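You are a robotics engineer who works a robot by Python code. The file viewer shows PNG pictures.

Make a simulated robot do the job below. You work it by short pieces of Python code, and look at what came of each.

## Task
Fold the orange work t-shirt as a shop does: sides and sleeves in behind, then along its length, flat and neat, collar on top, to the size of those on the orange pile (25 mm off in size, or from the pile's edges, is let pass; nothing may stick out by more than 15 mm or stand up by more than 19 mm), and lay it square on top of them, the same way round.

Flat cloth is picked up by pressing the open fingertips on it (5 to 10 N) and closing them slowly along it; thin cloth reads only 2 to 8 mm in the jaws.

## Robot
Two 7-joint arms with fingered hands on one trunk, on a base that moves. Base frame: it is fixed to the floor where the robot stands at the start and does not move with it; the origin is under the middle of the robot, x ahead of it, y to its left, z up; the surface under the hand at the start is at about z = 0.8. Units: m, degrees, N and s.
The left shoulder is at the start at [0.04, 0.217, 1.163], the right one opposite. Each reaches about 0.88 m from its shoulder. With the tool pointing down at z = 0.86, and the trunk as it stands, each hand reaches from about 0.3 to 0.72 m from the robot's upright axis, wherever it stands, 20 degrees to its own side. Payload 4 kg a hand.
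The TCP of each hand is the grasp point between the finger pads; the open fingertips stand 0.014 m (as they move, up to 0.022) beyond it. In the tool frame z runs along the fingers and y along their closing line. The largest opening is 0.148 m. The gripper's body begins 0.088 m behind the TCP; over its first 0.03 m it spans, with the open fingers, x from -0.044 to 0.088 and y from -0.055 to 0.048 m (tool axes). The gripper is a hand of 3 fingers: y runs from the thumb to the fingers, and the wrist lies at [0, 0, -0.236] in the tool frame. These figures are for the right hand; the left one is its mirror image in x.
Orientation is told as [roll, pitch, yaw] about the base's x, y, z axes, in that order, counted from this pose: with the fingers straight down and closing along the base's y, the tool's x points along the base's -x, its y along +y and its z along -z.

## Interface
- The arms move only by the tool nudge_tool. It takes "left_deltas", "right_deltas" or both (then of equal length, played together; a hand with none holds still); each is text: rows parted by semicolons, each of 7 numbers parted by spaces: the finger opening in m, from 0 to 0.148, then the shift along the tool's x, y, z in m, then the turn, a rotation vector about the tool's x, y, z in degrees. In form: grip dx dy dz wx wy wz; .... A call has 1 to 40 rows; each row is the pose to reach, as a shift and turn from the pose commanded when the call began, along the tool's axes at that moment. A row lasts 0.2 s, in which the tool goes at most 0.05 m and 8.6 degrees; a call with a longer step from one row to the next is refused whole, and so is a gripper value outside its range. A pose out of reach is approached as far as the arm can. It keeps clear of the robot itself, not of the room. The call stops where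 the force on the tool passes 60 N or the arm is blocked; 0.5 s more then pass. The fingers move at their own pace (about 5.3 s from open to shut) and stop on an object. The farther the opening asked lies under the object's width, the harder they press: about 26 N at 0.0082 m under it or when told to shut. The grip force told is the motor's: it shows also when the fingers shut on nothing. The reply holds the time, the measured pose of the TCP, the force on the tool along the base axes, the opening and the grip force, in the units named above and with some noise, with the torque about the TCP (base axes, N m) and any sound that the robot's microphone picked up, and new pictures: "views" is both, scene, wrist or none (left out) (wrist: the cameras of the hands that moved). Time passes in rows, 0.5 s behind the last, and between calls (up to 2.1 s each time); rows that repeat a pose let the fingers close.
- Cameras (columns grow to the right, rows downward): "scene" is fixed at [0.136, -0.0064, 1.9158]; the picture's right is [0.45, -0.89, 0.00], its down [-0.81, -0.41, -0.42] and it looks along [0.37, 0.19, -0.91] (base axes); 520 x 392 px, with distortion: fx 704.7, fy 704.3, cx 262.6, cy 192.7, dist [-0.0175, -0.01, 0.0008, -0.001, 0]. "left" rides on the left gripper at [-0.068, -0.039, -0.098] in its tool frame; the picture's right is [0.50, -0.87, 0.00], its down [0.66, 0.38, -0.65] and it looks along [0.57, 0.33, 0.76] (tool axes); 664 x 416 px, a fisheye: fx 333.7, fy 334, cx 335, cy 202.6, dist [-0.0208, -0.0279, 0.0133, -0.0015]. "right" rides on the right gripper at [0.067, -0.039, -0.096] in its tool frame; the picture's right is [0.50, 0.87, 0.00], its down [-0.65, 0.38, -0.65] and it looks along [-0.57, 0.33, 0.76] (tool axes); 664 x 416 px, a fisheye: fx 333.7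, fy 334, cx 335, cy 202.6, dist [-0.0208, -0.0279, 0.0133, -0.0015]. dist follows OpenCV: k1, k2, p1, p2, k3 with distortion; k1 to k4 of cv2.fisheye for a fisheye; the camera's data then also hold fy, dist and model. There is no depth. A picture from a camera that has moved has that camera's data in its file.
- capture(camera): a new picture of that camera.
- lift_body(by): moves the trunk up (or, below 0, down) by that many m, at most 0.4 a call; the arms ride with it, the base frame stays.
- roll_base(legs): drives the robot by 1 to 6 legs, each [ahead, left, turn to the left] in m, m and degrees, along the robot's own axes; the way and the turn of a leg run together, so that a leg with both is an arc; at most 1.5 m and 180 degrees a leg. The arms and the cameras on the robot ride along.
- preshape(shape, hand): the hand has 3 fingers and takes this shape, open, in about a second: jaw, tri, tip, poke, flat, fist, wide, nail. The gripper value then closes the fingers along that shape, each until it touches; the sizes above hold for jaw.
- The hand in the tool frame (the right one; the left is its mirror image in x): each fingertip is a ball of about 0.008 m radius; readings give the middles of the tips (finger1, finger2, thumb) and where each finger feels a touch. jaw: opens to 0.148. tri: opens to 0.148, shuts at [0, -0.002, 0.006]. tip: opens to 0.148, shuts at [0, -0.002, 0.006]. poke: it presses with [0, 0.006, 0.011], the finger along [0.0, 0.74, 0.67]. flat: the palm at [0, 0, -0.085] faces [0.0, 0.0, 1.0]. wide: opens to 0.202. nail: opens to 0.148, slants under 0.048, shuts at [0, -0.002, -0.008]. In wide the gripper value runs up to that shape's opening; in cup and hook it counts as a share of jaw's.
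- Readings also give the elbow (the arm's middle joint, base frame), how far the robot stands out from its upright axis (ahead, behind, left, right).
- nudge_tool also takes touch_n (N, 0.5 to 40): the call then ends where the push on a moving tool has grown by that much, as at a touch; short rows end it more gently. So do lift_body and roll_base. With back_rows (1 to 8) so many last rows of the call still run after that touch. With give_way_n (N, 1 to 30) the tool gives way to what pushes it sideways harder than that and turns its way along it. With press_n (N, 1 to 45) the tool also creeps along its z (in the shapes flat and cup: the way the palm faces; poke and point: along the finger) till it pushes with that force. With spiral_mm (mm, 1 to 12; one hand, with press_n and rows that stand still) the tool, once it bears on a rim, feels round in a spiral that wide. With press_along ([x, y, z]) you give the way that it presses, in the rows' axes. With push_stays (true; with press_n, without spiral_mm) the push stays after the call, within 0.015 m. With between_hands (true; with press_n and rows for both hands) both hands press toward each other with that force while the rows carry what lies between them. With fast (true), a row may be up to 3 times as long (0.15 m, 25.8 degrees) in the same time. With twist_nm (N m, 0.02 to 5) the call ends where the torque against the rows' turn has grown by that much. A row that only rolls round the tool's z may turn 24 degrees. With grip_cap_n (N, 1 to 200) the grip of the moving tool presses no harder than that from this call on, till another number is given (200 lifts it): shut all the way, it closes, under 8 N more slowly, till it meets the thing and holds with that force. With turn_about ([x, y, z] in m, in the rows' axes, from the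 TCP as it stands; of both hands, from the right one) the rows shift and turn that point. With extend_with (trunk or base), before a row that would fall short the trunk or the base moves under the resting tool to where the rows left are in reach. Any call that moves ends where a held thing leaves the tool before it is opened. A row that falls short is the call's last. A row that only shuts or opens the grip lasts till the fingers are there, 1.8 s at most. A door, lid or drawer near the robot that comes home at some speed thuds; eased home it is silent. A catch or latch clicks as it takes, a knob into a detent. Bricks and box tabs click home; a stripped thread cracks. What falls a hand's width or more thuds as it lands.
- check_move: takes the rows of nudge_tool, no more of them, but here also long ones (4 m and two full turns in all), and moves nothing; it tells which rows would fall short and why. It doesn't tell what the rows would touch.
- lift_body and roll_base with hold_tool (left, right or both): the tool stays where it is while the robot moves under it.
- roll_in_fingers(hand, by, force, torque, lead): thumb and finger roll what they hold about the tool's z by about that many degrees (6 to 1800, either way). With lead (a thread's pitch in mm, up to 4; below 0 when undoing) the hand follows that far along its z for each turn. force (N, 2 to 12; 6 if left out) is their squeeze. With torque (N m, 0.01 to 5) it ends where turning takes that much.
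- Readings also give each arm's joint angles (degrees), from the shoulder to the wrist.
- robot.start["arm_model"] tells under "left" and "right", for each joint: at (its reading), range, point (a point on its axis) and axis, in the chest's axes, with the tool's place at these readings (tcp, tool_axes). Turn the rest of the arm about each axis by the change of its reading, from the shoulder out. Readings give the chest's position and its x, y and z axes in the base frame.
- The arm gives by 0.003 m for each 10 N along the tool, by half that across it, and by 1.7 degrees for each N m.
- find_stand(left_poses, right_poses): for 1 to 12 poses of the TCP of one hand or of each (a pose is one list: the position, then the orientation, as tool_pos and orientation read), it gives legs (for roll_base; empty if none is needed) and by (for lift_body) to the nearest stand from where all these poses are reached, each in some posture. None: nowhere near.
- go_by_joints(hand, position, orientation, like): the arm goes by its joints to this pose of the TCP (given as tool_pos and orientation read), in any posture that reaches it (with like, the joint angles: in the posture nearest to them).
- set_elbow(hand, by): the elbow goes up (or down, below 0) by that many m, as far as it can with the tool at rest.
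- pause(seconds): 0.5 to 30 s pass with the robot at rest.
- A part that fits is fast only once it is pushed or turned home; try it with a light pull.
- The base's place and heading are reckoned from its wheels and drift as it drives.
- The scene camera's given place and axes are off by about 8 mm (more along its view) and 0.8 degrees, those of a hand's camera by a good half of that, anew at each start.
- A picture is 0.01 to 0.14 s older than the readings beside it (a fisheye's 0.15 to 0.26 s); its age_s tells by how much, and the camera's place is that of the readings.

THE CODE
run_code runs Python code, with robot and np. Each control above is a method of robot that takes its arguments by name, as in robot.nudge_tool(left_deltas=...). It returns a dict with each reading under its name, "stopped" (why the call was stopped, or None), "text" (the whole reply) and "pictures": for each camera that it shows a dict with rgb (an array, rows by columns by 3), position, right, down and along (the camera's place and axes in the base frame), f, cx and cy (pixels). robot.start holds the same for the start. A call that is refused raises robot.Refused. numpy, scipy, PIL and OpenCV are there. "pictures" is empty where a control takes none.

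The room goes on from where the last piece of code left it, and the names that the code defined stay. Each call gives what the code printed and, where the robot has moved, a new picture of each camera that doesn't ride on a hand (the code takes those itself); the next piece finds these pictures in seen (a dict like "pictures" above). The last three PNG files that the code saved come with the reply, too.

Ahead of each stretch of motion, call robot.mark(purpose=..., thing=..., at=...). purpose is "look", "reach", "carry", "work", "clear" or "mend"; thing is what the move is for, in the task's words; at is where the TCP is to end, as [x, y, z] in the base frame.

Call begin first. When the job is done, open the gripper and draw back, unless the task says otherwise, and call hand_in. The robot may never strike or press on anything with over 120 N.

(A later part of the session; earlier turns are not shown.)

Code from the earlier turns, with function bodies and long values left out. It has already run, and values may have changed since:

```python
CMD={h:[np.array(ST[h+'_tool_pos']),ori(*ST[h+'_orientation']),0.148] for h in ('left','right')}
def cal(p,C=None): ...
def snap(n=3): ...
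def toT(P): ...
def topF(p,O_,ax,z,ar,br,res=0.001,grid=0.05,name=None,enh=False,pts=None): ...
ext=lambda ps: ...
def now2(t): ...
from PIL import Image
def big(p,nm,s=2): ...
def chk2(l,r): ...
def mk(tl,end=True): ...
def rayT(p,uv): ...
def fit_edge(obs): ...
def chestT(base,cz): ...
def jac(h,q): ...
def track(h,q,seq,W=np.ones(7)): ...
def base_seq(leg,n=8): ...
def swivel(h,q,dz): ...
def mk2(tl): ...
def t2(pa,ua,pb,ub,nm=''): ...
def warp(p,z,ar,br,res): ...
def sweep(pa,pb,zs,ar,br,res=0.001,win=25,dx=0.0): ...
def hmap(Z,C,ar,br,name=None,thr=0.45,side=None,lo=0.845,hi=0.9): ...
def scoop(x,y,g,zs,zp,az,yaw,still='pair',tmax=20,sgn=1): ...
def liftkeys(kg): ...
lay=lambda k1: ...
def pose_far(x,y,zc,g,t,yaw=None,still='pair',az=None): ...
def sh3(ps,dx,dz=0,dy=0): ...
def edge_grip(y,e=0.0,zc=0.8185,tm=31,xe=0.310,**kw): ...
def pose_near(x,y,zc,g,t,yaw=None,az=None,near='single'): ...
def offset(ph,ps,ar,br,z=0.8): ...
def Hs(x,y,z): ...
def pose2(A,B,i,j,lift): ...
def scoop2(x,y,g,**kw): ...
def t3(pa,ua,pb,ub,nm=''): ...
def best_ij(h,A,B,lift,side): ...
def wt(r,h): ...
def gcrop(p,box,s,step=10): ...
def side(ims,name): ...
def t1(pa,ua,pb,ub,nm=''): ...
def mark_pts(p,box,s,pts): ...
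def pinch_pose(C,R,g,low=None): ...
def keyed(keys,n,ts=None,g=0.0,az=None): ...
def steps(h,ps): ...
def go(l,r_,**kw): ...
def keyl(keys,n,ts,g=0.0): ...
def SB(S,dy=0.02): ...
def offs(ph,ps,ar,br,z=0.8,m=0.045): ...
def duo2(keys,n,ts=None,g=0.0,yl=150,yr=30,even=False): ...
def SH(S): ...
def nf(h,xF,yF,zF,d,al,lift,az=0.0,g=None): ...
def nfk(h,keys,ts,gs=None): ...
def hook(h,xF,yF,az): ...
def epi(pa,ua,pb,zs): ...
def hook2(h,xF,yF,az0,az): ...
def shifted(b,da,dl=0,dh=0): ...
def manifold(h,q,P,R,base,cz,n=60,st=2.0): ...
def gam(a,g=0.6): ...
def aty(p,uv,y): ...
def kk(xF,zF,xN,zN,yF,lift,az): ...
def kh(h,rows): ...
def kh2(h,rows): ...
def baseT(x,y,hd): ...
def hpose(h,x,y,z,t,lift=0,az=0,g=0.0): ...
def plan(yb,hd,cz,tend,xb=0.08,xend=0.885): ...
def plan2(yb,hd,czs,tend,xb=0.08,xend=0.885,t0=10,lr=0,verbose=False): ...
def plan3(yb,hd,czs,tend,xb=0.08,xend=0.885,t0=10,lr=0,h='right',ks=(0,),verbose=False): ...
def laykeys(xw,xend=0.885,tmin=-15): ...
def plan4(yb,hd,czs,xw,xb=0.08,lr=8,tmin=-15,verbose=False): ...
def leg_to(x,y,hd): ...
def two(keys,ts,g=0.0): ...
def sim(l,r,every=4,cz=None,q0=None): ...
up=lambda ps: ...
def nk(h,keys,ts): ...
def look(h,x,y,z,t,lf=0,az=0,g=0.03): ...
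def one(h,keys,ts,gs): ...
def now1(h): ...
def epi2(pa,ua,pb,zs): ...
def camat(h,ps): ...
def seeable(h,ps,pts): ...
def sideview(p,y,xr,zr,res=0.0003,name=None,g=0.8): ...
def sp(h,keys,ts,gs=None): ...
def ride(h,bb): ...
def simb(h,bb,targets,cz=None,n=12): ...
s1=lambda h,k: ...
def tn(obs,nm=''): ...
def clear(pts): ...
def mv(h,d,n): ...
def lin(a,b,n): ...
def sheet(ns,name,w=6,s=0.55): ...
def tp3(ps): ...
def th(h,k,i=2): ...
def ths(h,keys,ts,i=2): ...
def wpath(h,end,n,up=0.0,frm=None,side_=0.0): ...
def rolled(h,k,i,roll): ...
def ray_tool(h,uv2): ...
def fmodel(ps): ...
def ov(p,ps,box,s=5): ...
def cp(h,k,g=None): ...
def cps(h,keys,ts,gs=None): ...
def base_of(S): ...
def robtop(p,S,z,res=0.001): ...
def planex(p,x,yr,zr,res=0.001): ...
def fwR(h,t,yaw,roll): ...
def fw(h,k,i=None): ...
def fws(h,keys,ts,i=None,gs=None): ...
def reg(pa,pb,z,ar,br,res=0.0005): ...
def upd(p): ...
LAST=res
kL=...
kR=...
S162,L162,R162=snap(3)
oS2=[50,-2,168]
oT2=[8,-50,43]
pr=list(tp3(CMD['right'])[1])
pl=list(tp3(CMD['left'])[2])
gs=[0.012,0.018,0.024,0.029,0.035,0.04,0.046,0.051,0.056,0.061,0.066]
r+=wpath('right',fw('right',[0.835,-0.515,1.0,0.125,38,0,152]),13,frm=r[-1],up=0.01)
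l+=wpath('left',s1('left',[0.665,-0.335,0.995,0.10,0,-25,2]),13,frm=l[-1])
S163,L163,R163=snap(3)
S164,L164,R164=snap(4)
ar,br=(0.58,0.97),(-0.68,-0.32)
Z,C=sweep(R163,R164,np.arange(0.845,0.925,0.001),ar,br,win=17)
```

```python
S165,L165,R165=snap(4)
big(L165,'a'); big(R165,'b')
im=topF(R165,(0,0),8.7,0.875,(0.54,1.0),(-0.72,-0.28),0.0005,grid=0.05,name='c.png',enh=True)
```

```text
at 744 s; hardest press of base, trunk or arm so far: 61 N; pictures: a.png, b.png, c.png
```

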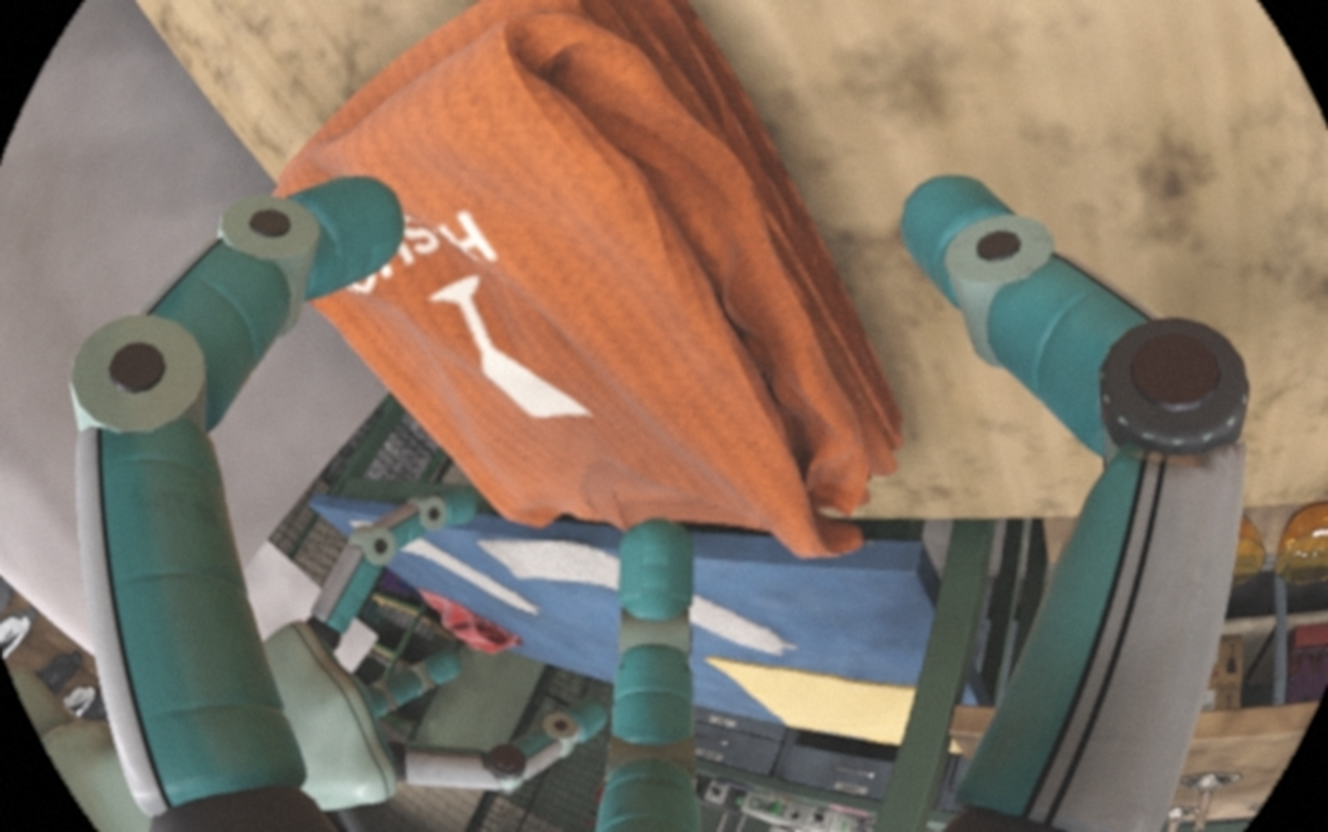

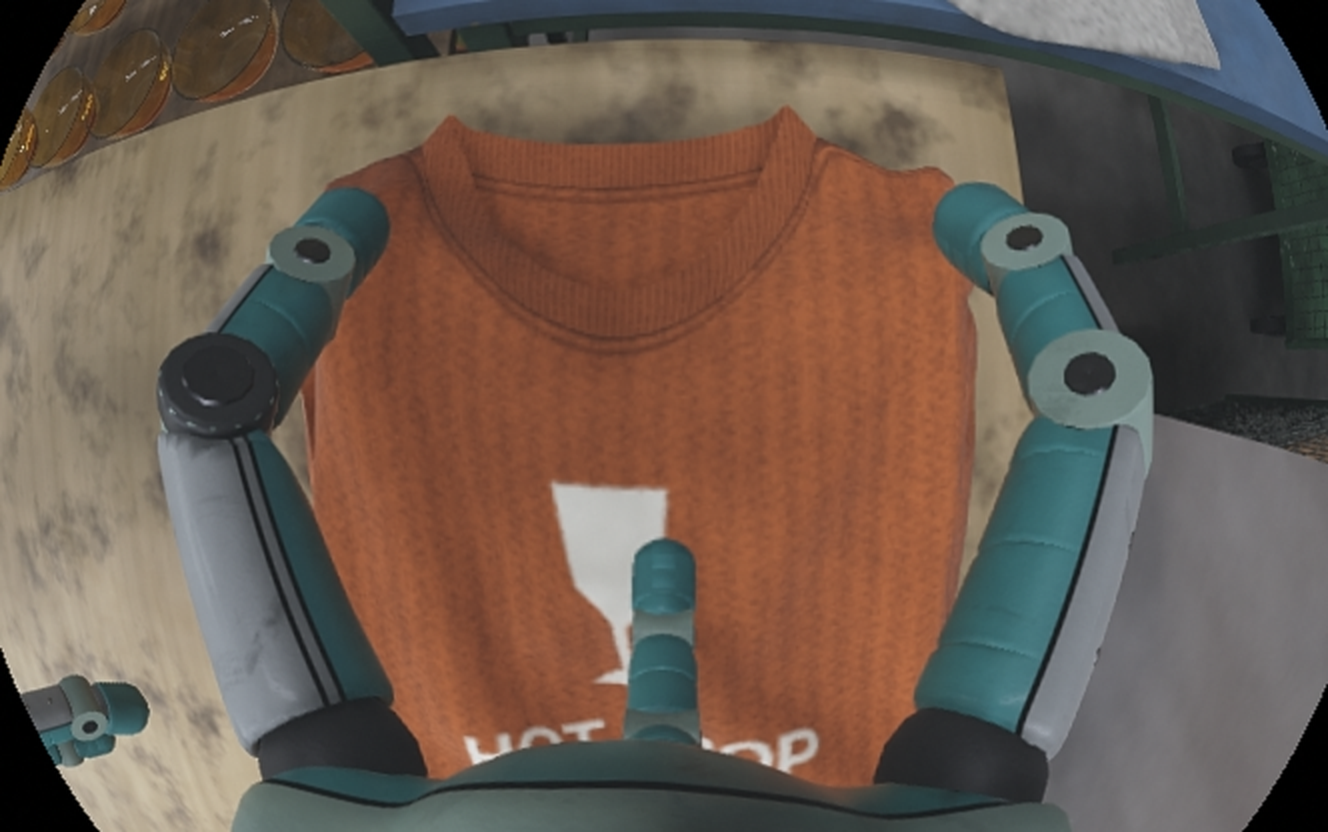

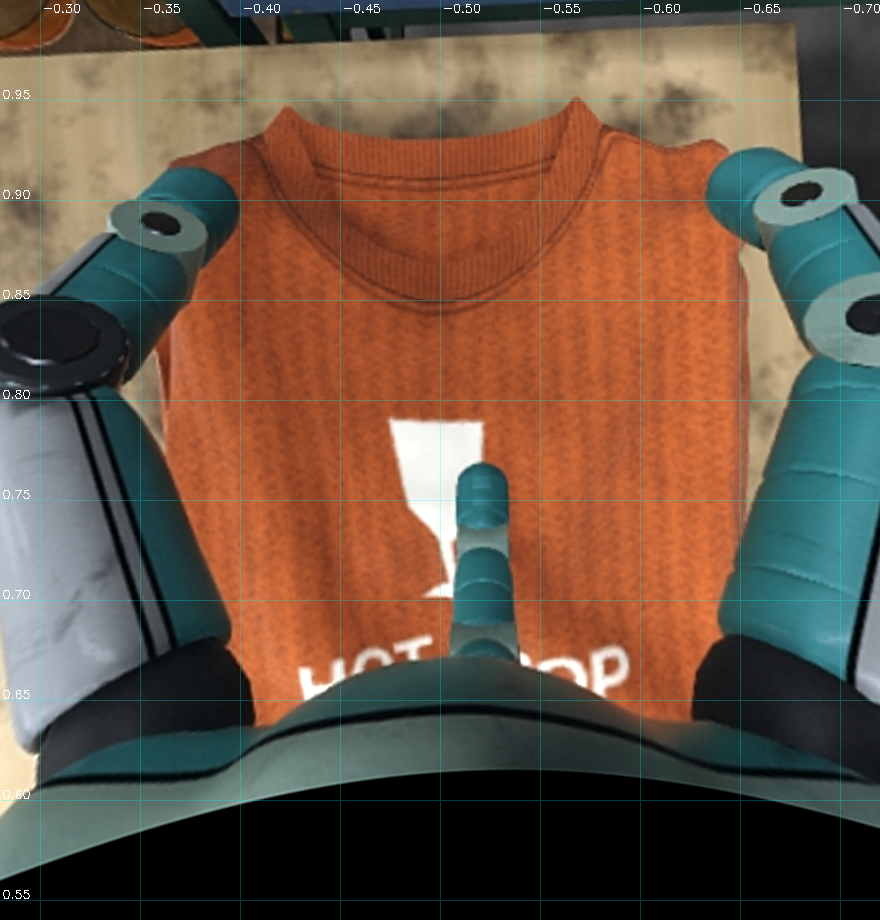

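```python
print('camL',toT(np.array(cal(L165)['position'])).round(3),'camR',toT(np.array(cal(R165)['position'])).round(3))
print(tp3(CMD['left']).round(3)); print(tp3(CMD['right']).round(3))
a=gcrop(L165,(200,0,470,300),4); Image.fromarray(a[::-1,::-1]).save('a.png')
topF(L165,(0,0),8.7,0.87,(0.56,0.98),(-0.56,-0.28),0.0004,grid=0.02,name='b.png',enh=True);
```

```text
camL [ 0.601 -0.236  1.051] camR [ 0.836 -0.518  1.14 ]
[[ 0.715 -0.333  0.995]
 [ 0.615 -0.337  0.995]
 [ 0.662 -0.256  0.958]]
[[ 0.864 -0.575  1.023]
 [ 0.779 -0.517  0.957]
 [ 0.861 -0.453  1.02 ]]
at 744 s; hardest press of base, trunk or arm so far: 61 N; pictures: a.png, b.png
```

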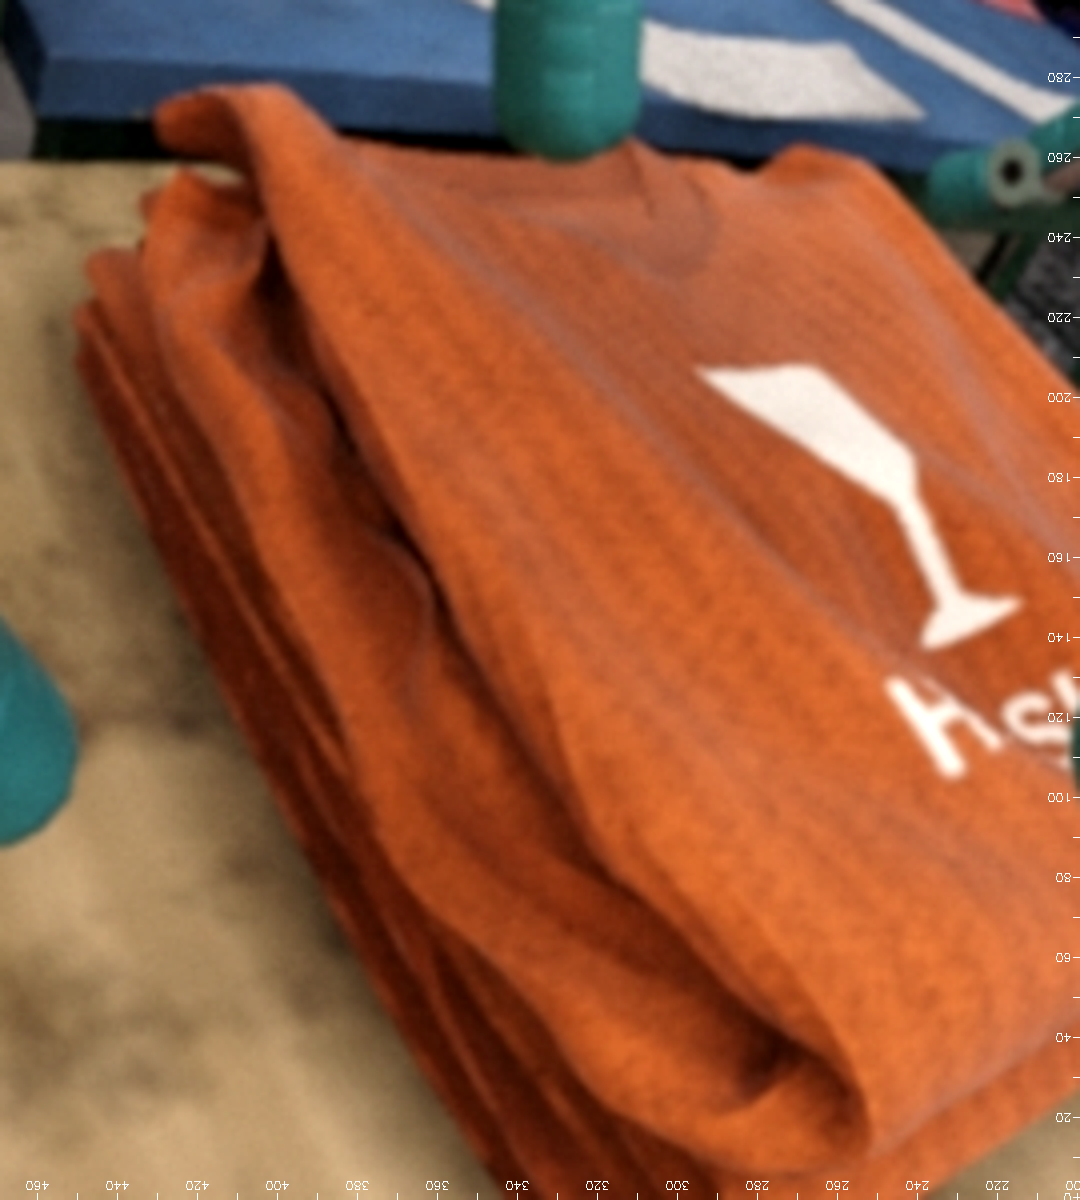

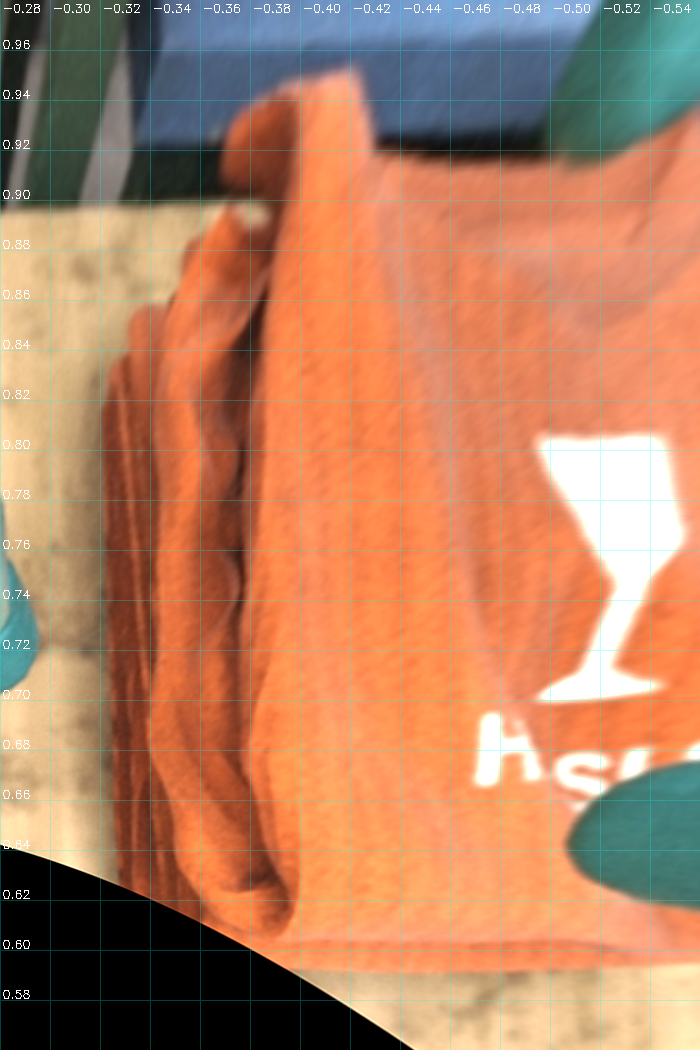

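```python
names=list(globals().keys())[-70:]
for n in names:
    v=globals()[n]
    if isinstance(v,(list,tuple)) and len(v)>0 and len(str(v))<700 and not isinstance(v[0],dict): print(n,v)
for az in (10,20,33):
  for d in (0.10,0.125):
    e=th('left',[0.70,-0.352,0.885,d,0,-46,az]); print(az,d,tp3(e).round(3).tolist(),toT(e[0]-0.236*e[1][:,2]).round(3))
    sim(wpath('left',e,10),None)
```

```text
oN [0.055, 22, -15, -30]
oN2 [0.044, 27, -10, -30]
oS [0.05, 30, -1, 168]
oT [0.05, 8, -40, 34]
cr [np.float64(0.8406433256019955), np.float64(-0.6141750532581477), np.float64(0.8868584530579696)]
cl2 [0.807, -0.386, 0.896]
cr2 [0.834, -0.614, 0.888]
oS2 [50, -2, 168]
oT2 [8, -50, 43]
10 0.1 [[0.76, -0.403, 0.947], [0.661, -0.42, 0.947], [0.7, -0.352, 0.885]] [ 0.677 -0.22   1.095]
left j4min 73.0 err 0.0 margin 43.0 j 7 clear 0.592 end [  76.   23.  -70.   73. -103.   70.  129.]
10 0.125 [[0.774, -0.415, 0.963], [0.651, -0.437, 0.963], [0.7, -0.352, 0.885]] [ 0.679 -0.23   1.105]
left j4min 72.0 err 0.0 margin 43.0 j 7 clear 0.582 end [  77.   21.  -70.   72. -104.   70.  129.]
20 0.1 [[0.767, -0.392, 0.947], [0.673, -0.426, 0.947], [0.7, -0.352, 0.885]] [ 0.654 -0.226  1.095]
left j4min 78.0 err 0.0 margin 25.0 j 7 clear 0.586 end [  75.   24.  -70.   80. -113.   65.  147.]
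20 0.125 [[0.784, -0.401, 0.963], [0.667, -0.444, 0.963], [0.7, -0.352, 0.885]] [ 0.658 -0.235  1.105]
left j4min 78.0 err 0.0 margin 25.0 j 7 clear 0.576 end [  76.   23.  -70.   78. -113.   66.  147.]
33 0.1 [[0.775, -0.375, 0.947], [0.691, -0.43, 0.947], [0.7, -0.352, 0.885]] [ 0.627 -0.24   1.095]
left j4min 79.0 err 0.0 margin 1.0 j 7 clear 0.572 end [  75.   25.  -72.   87. -128.   64.  171.]
33 0.125 [[0.793, -0.381, 0.963], [0.688, -0.449, 0.963], [0.7, -0.352, 0.885]] [ 0.633 -0.248  1.105]
left j4min 79.0 err 0.0 margin 2.0 j 7 clear 0.564 end [  76.   24.  -72.   85. -127.   65.  170.]
at 744 s; hardest press of base, trunk or arm so far: 61 N; pictures: none, as the robot has not moved
```

```python
o=[0.10,0,-46,6]
e=th('left',[0.705,-0.345,0.89]+o)
print('cam',toT(e[0]+e[1]@np.array([-0.068,-0.039,-0.098])).round(3))
ps=wpath('left',e,7,up=0.0)
print(steps('left',ps)); print(np.array([tp3(p)[2] for p in ps]).round(3))
robot.mark(purpose='reach',thing='orange work t-shirt',at=[float(v) for v in e[0]])
r=go(ps,None)
S166,L166,R166=snap(3)
big(L166,'a'); big(R166,'b')
```

```text
cam [ 0.631 -0.291  0.976]
(np.float64(0.0181), np.float64(3.8))
[[ 0.666 -0.266  0.95 ]
 [ 0.672 -0.279  0.939]
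 [ 0.679 -0.294  0.927]
 [ 0.687 -0.31   0.914]
 [ 0.694 -0.325  0.904]
 [ 0.701 -0.337  0.895]
 [ 0.705 -0.345  0.89 ]]
t 745.9 stopped None
left [0.7596, -0.2703, 0.9352] [46.0, -0.1, -165.3] F [-2.1, 0.2, -0.1] gap 0.0969 gf 0.0 q [77.3, 22.5, -69.5, 69.0, -99.7, 73.4, 120.1]
   tips [[-0.0503, 0.0303, 0.006], [0.0499, 0.0284, 0.0063], [0.0, -0.0575, 0.0058]] elbow [0.483, 0.05, 1.064]
right [0.8987, -0.3848, 1.0045] [-20.0, 32.7, 154.8] F [-0.7, -1.7, 0.6] gap 0.1221 gf 0.0 q [101.7, 15.9, -103.3, 56.0, -116.4, 66.7, -40.7]
   tips [[0.061, 0.0351, 0.0066], [-0.0616, 0.0357, 0.0053], [-0.0005, -0.07, 0.0065]] elbow [0.52, -0.568, 1.196]
base [0.1182, -0.2942, 2.4] chest [0.1217, -0.2956, 1.1293]
   left joints allow a turn about the tool's z of [290.0, -50.0]
   hardest press of base, trunk or arm so far 61 N
   stops so far 1
at 746 s; hardest press of base, trunk or arm so far: 61 N; pictures: scene, a.png, b.png
```

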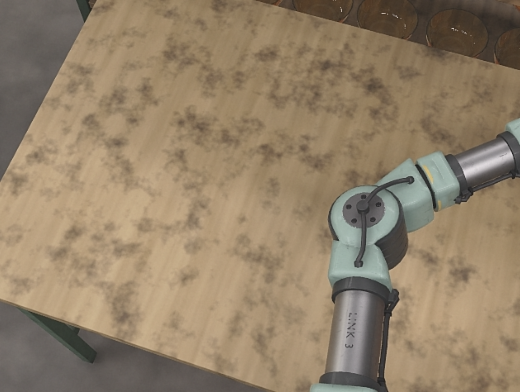

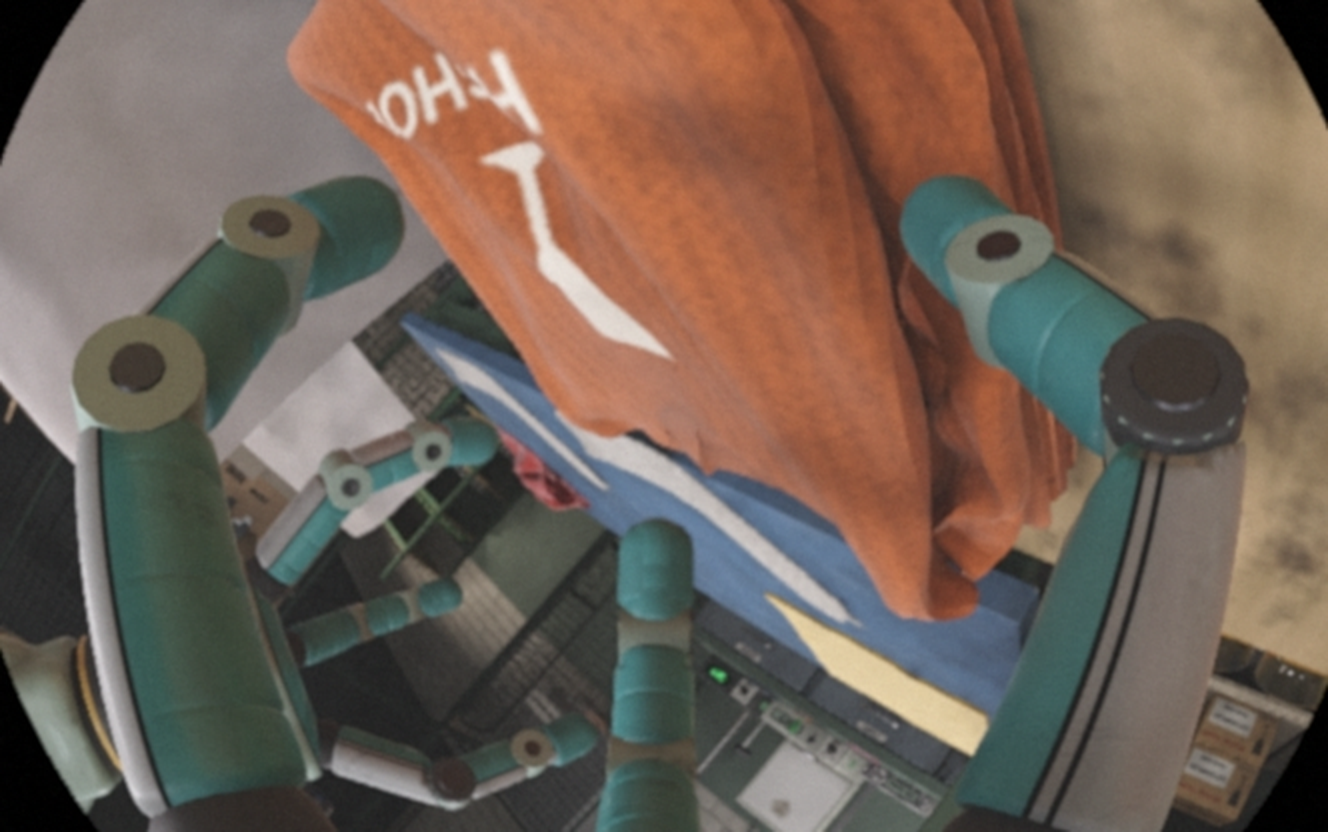

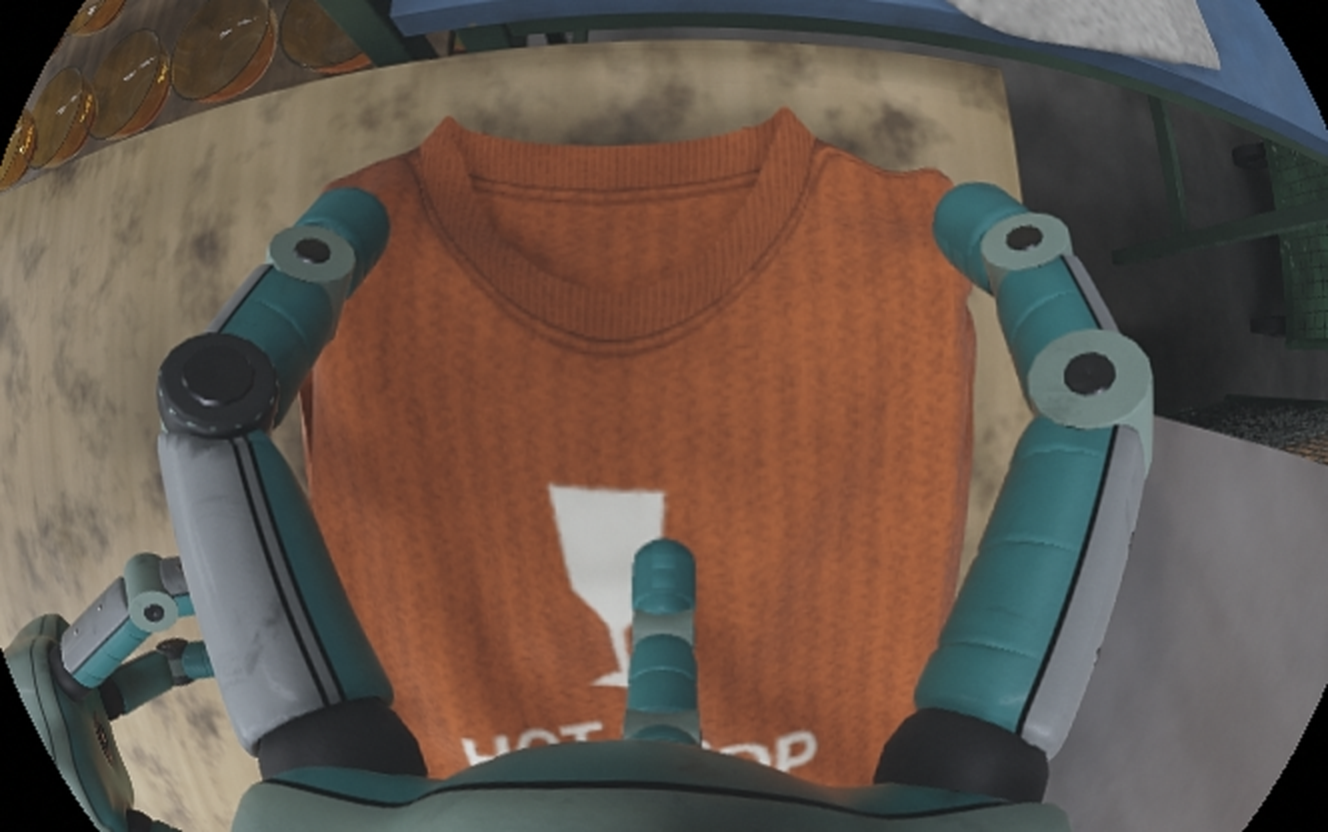

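```python
ar=(0.62,0.94); br=(-0.50,-0.31)
ims=[topF(p,(0,0),8.7,0.862,ar,br,0.0004,grid=0.02,enh=True) for p in (L165,L166)]
side(ims,'a.png')
Z,C=sweep(L165,L166,np.arange(0.845,0.915,0.0015),(0.60,0.94),(-0.56,-0.32),win=19)
hmap(Z,C,None,None,'b.png',thr=0.4,side=topF(L166,(0,0),8.7,0.885,(0.60,0.94),(-0.56,-0.32),0.0005,grid=0.02),lo=0.85,hi=0.91);
```

```text
at 746 s; hardest press of base, trunk or arm so far: 61 N; pictures: a.png, b.png
```

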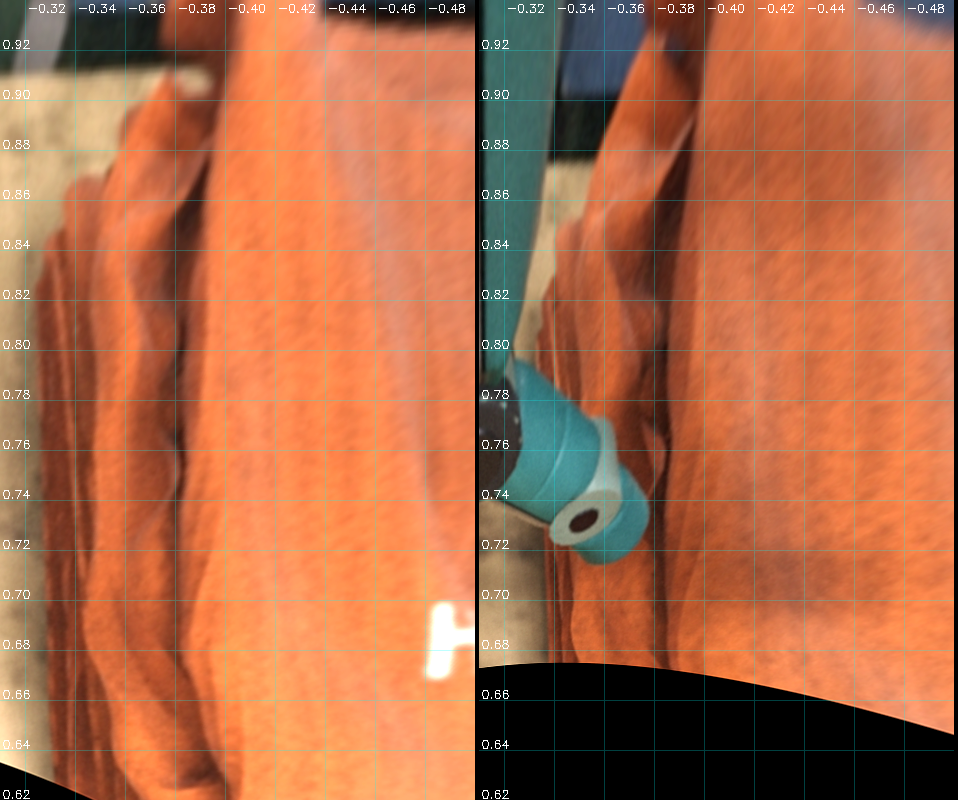

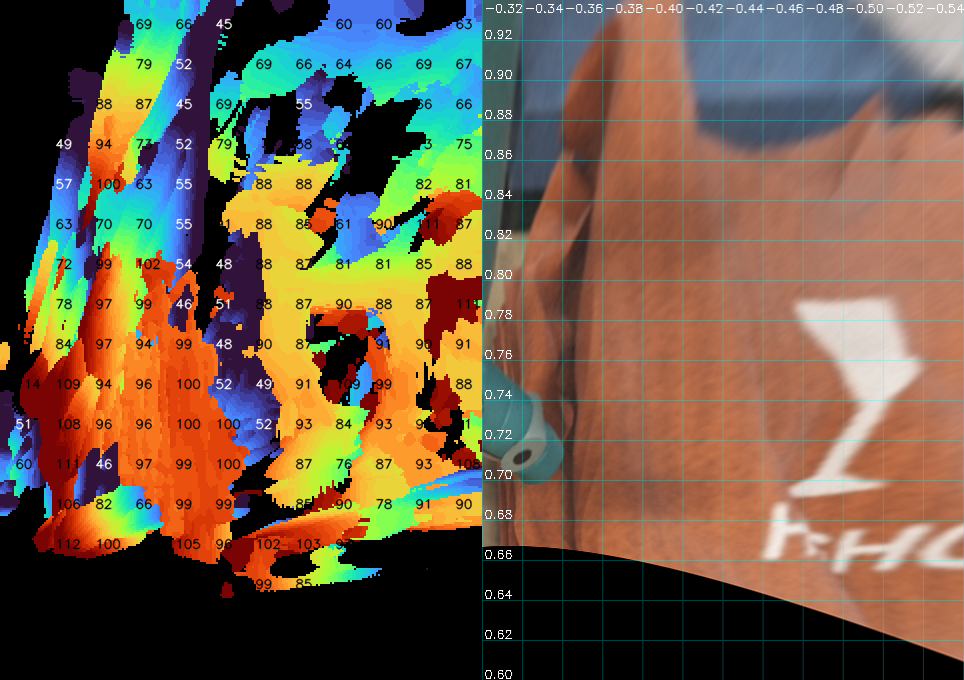

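```python
ps=ths('left',[[0.705,-0.345,0.89]+o,[0.705,-0.349,0.876]+o,[0.705,-0.353,0.862]+o],[0,3,8])
robot.mark(purpose='work',thing='orange work t-shirt',at=[float(v) for v in ps[-1][0]])
F0=np.array(LAST['left_ft_force'])
r=go(ps,None,touch_n=3)
print(tp3(CMD['left']).round(3))
S167,L167,R167=snap(3)
big(L167,'a')
```

```text
t 748.0 stopped None
left [0.7605, -0.2782, 0.9077] [46.0, -0.1, -165.3] F [-1.8, -0.1, -0.8] gap 0.0969 gf 0.1 q [74.8, 21.3, -69.8, 67.8, -100.2, 71.0, 119.5]
   tips [[-0.0503, 0.0303, 0.006], [0.0499, 0.0284, 0.0063], [0.0, -0.0575, 0.0058]] elbow [0.482, 0.043, 1.048]
right [0.8987, -0.3849, 1.0044] [-20.0, 32.7, 154.8] F [-0.7, -1.8, 0.5] gap 0.1221 gf 0.2 q [101.7, 15.9, -103.3, 56.0, -116.4, 66.7, -40.7]
   tips [[0.061, 0.0351, 0.0066], [-0.0616, 0.0357, 0.0053], [-0.0005, -0.07, 0.0065]] elbow [0.52, -0.568, 1.196]
base [0.1182, -0.2942, 2.4] chest [0.1216, -0.2957, 1.1293]
   left joints allow a turn about the tool's z of [290.0, -60.0]
   hardest press of base, trunk or arm so far 61 N
   stops so far 1
[[ 0.761 -0.408  0.924]
 [ 0.661 -0.418  0.924]
 [ 0.705 -0.353  0.862]]
at 748 s; hardest press of base, trunk or arm so far: 61 N; pictures: scene, a.png
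```

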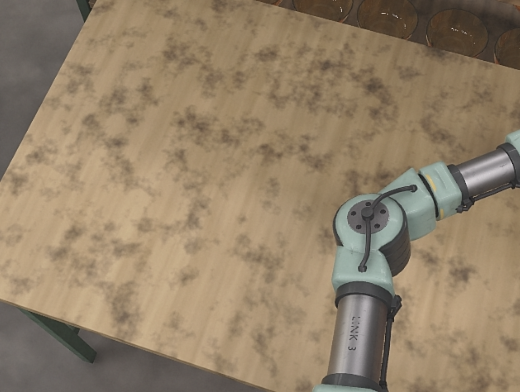

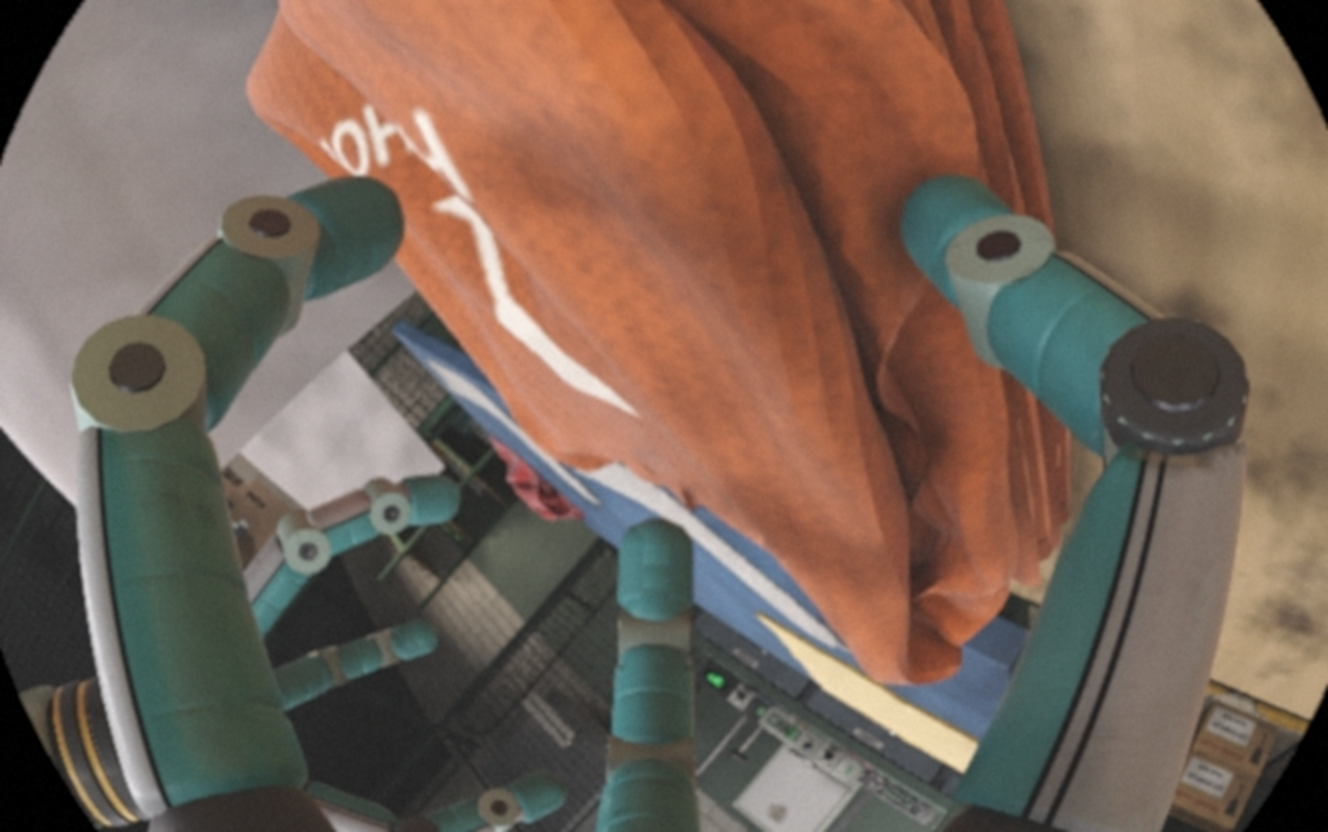

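```python
ar=(0.64,0.92); br=(-0.46,-0.32)
ims=[topF(p,(0,0),8.7,0.858,ar,br,0.0004,grid=0.02,enh=True) for p in (L165,L166,L167)]
side(ims,'a.png')
Z,C=sweep(L166,L167,np.arange(0.835,0.915,0.0015),(0.64,0.90),(-0.52,-0.32),win=17)
hmap(Z,C,None,None,'b.png',thr=0.4,side=topF(L167,(0,0),8.7,0.865,(0.64,0.90),(-0.52,-0.32),0.0005,grid=0.02),lo=0.84,hi=0.91);
print(LAST['text'][:1500])
```

```text
time_s: 748.0
left_tool_pos: [0.7605, -0.2782, 0.9077]
left_orientation: [46.0, -0.1, -165.3]
left_ft_force: [-1.8, -0.1, -0.8]
left_ft_torque: [-0.09, -0.24, 0.28]
left_finger_gap: 0.0969
left_gripper_force: 0.1
left_shape: jaw
left_fingertips: [[-0.0503, 0.0303, 0.006], [0.0499, 0.0284, 0.0063], [0.0, -0.0575, 0.0058]]
left_joint angles: [74.8, 21.3, -69.8, 67.8, -100.2, 71.0, 119.5]
left_elbow: [0.482, 0.043, 1.048]
right_tool_pos: [0.8987, -0.3849, 1.0044]
right_orientation: [-20.0, 32.7, 154.8]
right_ft_force: [-0.7, -1.8, 0.5]
right_ft_torque: [0.25, 0.05, 0.18]
right_finger_gap: 0.1221
right_gripper_force: 0.2
right_shape: jaw
right_fingertips: [[0.061, 0.0351, 0.0066], [-0.0616, 0.0357, 0.0053], [-0.0005, -0.07, 0.0065]]
right_joint angles: [101.7, 15.9, -103.3, 56.0, -116.4, 66.7, -40.7]
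right_elbow: [0.52, -0.568, 1.196]
left joints allow a turn about the tool's z of: [290.0, -60.0]
trunk travel left (down, up): [-0.301, 0.205]
robot x, y, heading: [0.1182, -0.2942, 2.4]
stands out: [0.83, 0.28, 0.4, 0.36]
chest position: [0.1216, -0.2957, 1.1293]
chest axes: [[0.9991, 0.0424, -0.0058], [-0.0424, 0.9991, -0.0001], [0.0057, 0.0003, 1.0]]
hardest press of base, trunk or arm so far: 61 N
stops so far: 1
at 748 s; hardest press of base, trunk or arm so far: 61 N; pictures: a.png, b.png
```

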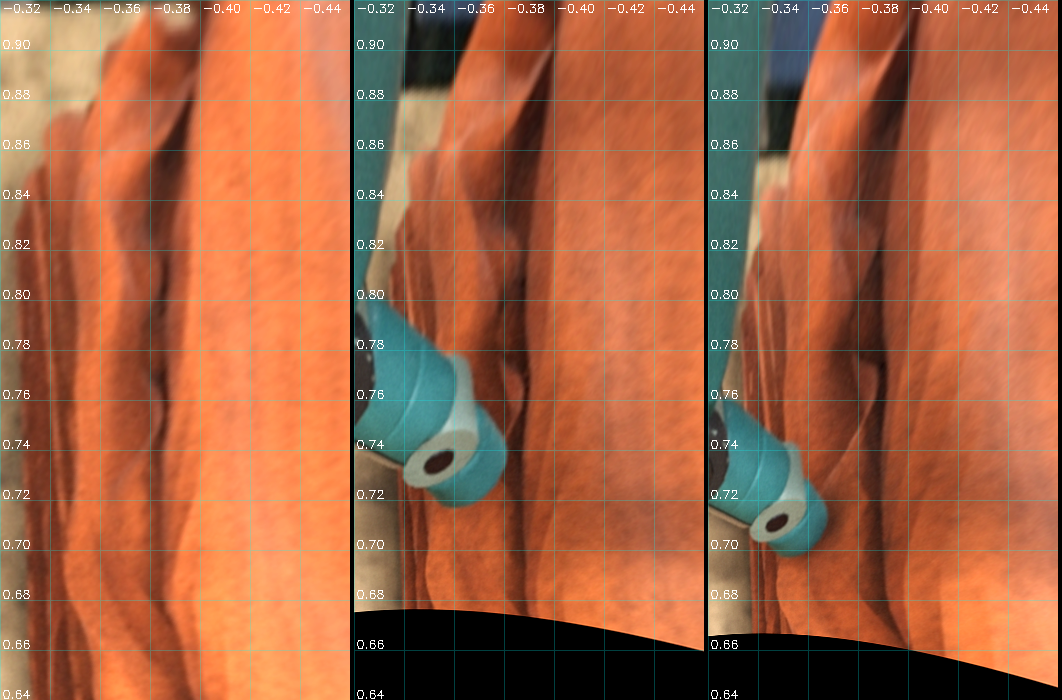

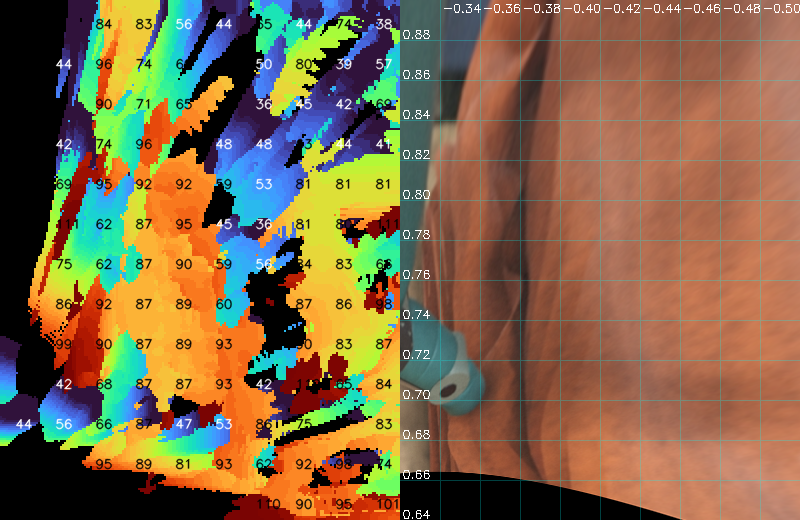

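```python
ps=ths('left',[[0.705,-0.353,0.862]+o,[0.705,-0.364,0.8645]+o,[0.705,-0.378,0.867]+o,[0.705,-0.392,0.868]+o],[0,3,6,9])
robot.mark(purpose='work',thing='orange work t-shirt',at=[float(v) for v in ps[-1][0]])
r=go(ps,None,touch_n=3.5)
print(tp3(CMD['left']).round(3))
S168,L168,R168=snap(3)
big(L168,'a'); big(R168,'b')
```

```text
t 750.0 stopped stopped in row 8 (left hand): the force on the tool changed by as much as was asked; the commanded pose now lies on the row's line, as far along as the tool got
left [0.764, -0.2993, 0.9121] [46.0, -0.1, -165.3] F [-1.4, -0.2, -0.8] gap 0.098 gf 0.1 q [75.7, 18.5, -70.2, 66.0, -100.8, 70.6, 120.8]
   tips [[-0.0503, 0.0303, 0.006], [0.0499, 0.0284, 0.0063], [-0.0001, -0.0553, 0.0058]] elbow [0.489, 0.026, 1.052]
right [0.8987, -0.385, 1.0042] [-20.0, 32.7, 154.8] F [-1.2, -1.9, 0.3] gap 0.1221 gf 0.1 q [101.7, 15.9, -103.2, 55.9, -116.4, 66.7, -40.7]
   tips [[0.061, 0.0351, 0.0066], [-0.0616, 0.0357, 0.0053], [-0.0005, -0.07, 0.0065]] elbow [0.52, -0.568, 1.196]
base [0.1182, -0.2942, 2.4] chest [0.1217, -0.2957, 1.1293]
   left joints allow a turn about the tool's z of [290.0, -50.0]
   hardest press of base, trunk or arm so far 61 N
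   stops so far 1
   stopped in row 8 (left hand) the force on the tool changed by as much as was asked; the commanded pose now lies on the row's line, as far along as the tool got
[[ 0.762 -0.43   0.929]
 [ 0.663 -0.441  0.929]
 [ 0.706 -0.376  0.866]]
at 750 s; hardest press of base, trunk or arm so far: 61 N; pictures: scene, a.png, b.png
```

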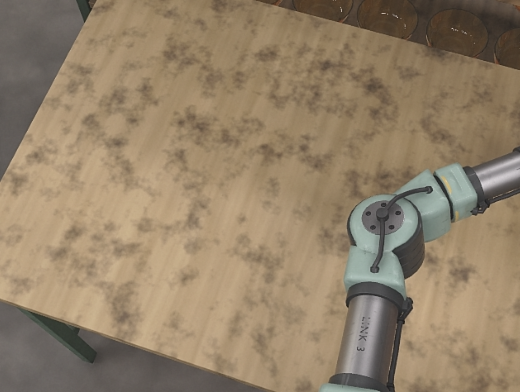

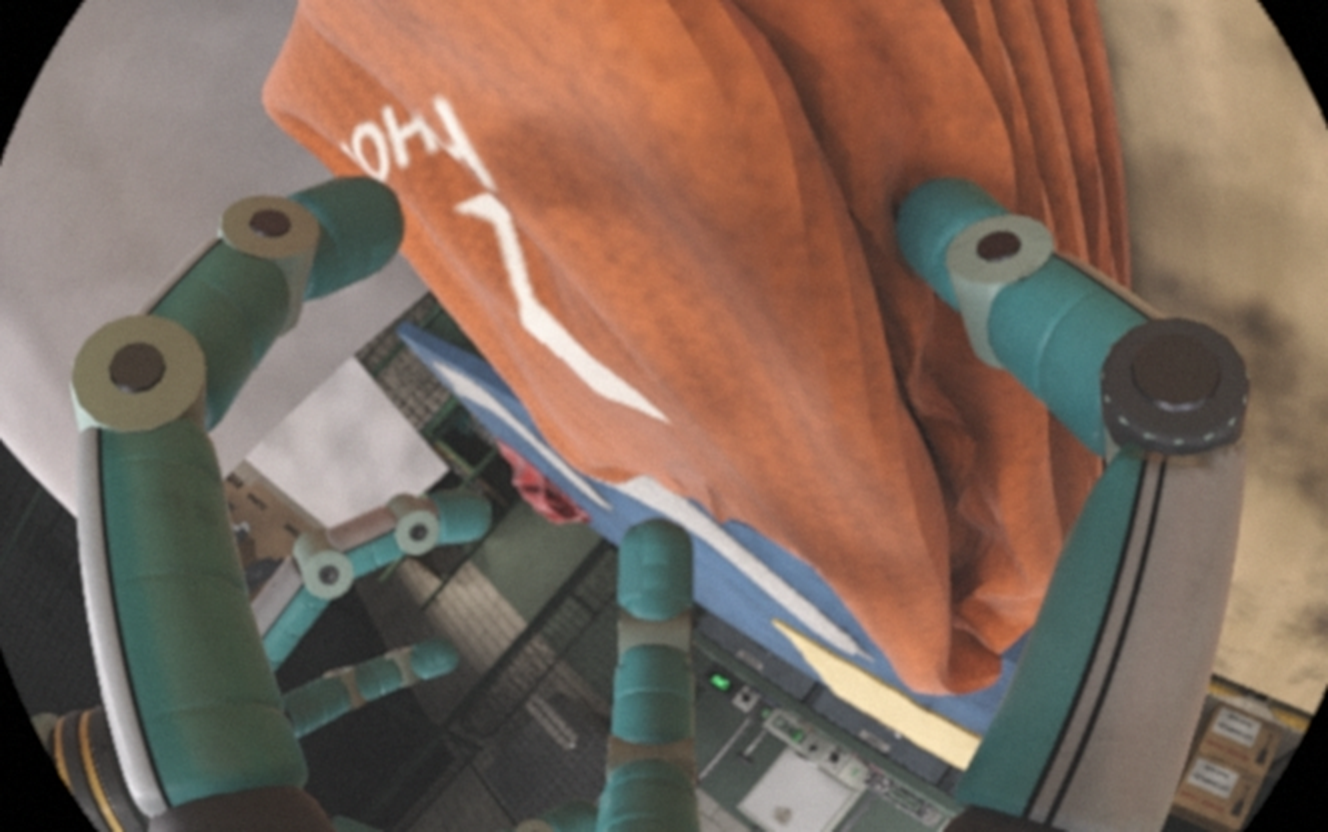

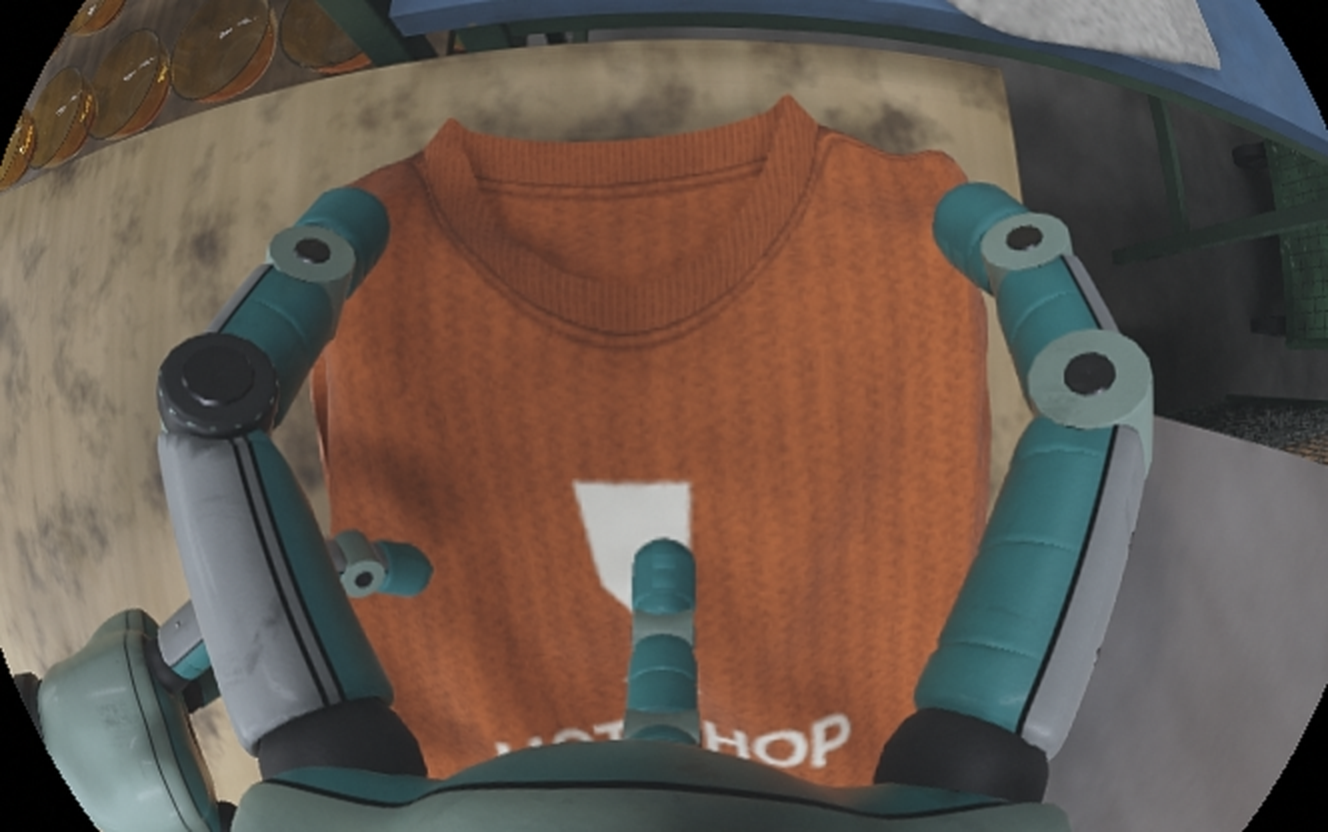

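```python
M=reg(R167,R168,0.878,(0.64,0.96),(-0.67,-0.35))
ar=(0.64,0.92); br=(-0.46,-0.31)
ims=[topF(p,(0,0),8.7,0.845,ar,br,0.0004,grid=0.02,enh=True) for p in (L165,L167,L168)]
side(ims,'a.png')
ims=[topF(p,(0,0),8.7,0.81,ar,br,0.0004,grid=0.02,enh=True) for p in (L165,L167,L168)]
side(ims,'b.png')
im=topF(R168,(0,0),8.7,0.875,(0.54,1.0),(-0.72,-0.28),0.0005,grid=0.05,name='c.png',enh=True)
```

```text
n 1061 rot 2.97 scale 0.9996 shifts [[0.0032, -0.0198], [-0.004, -0.0044], [0.011, -0.0039]]
at 750 s; hardest press of base, trunk or arm so far: 61 N; pictures: a.png, b.png, c.png
```

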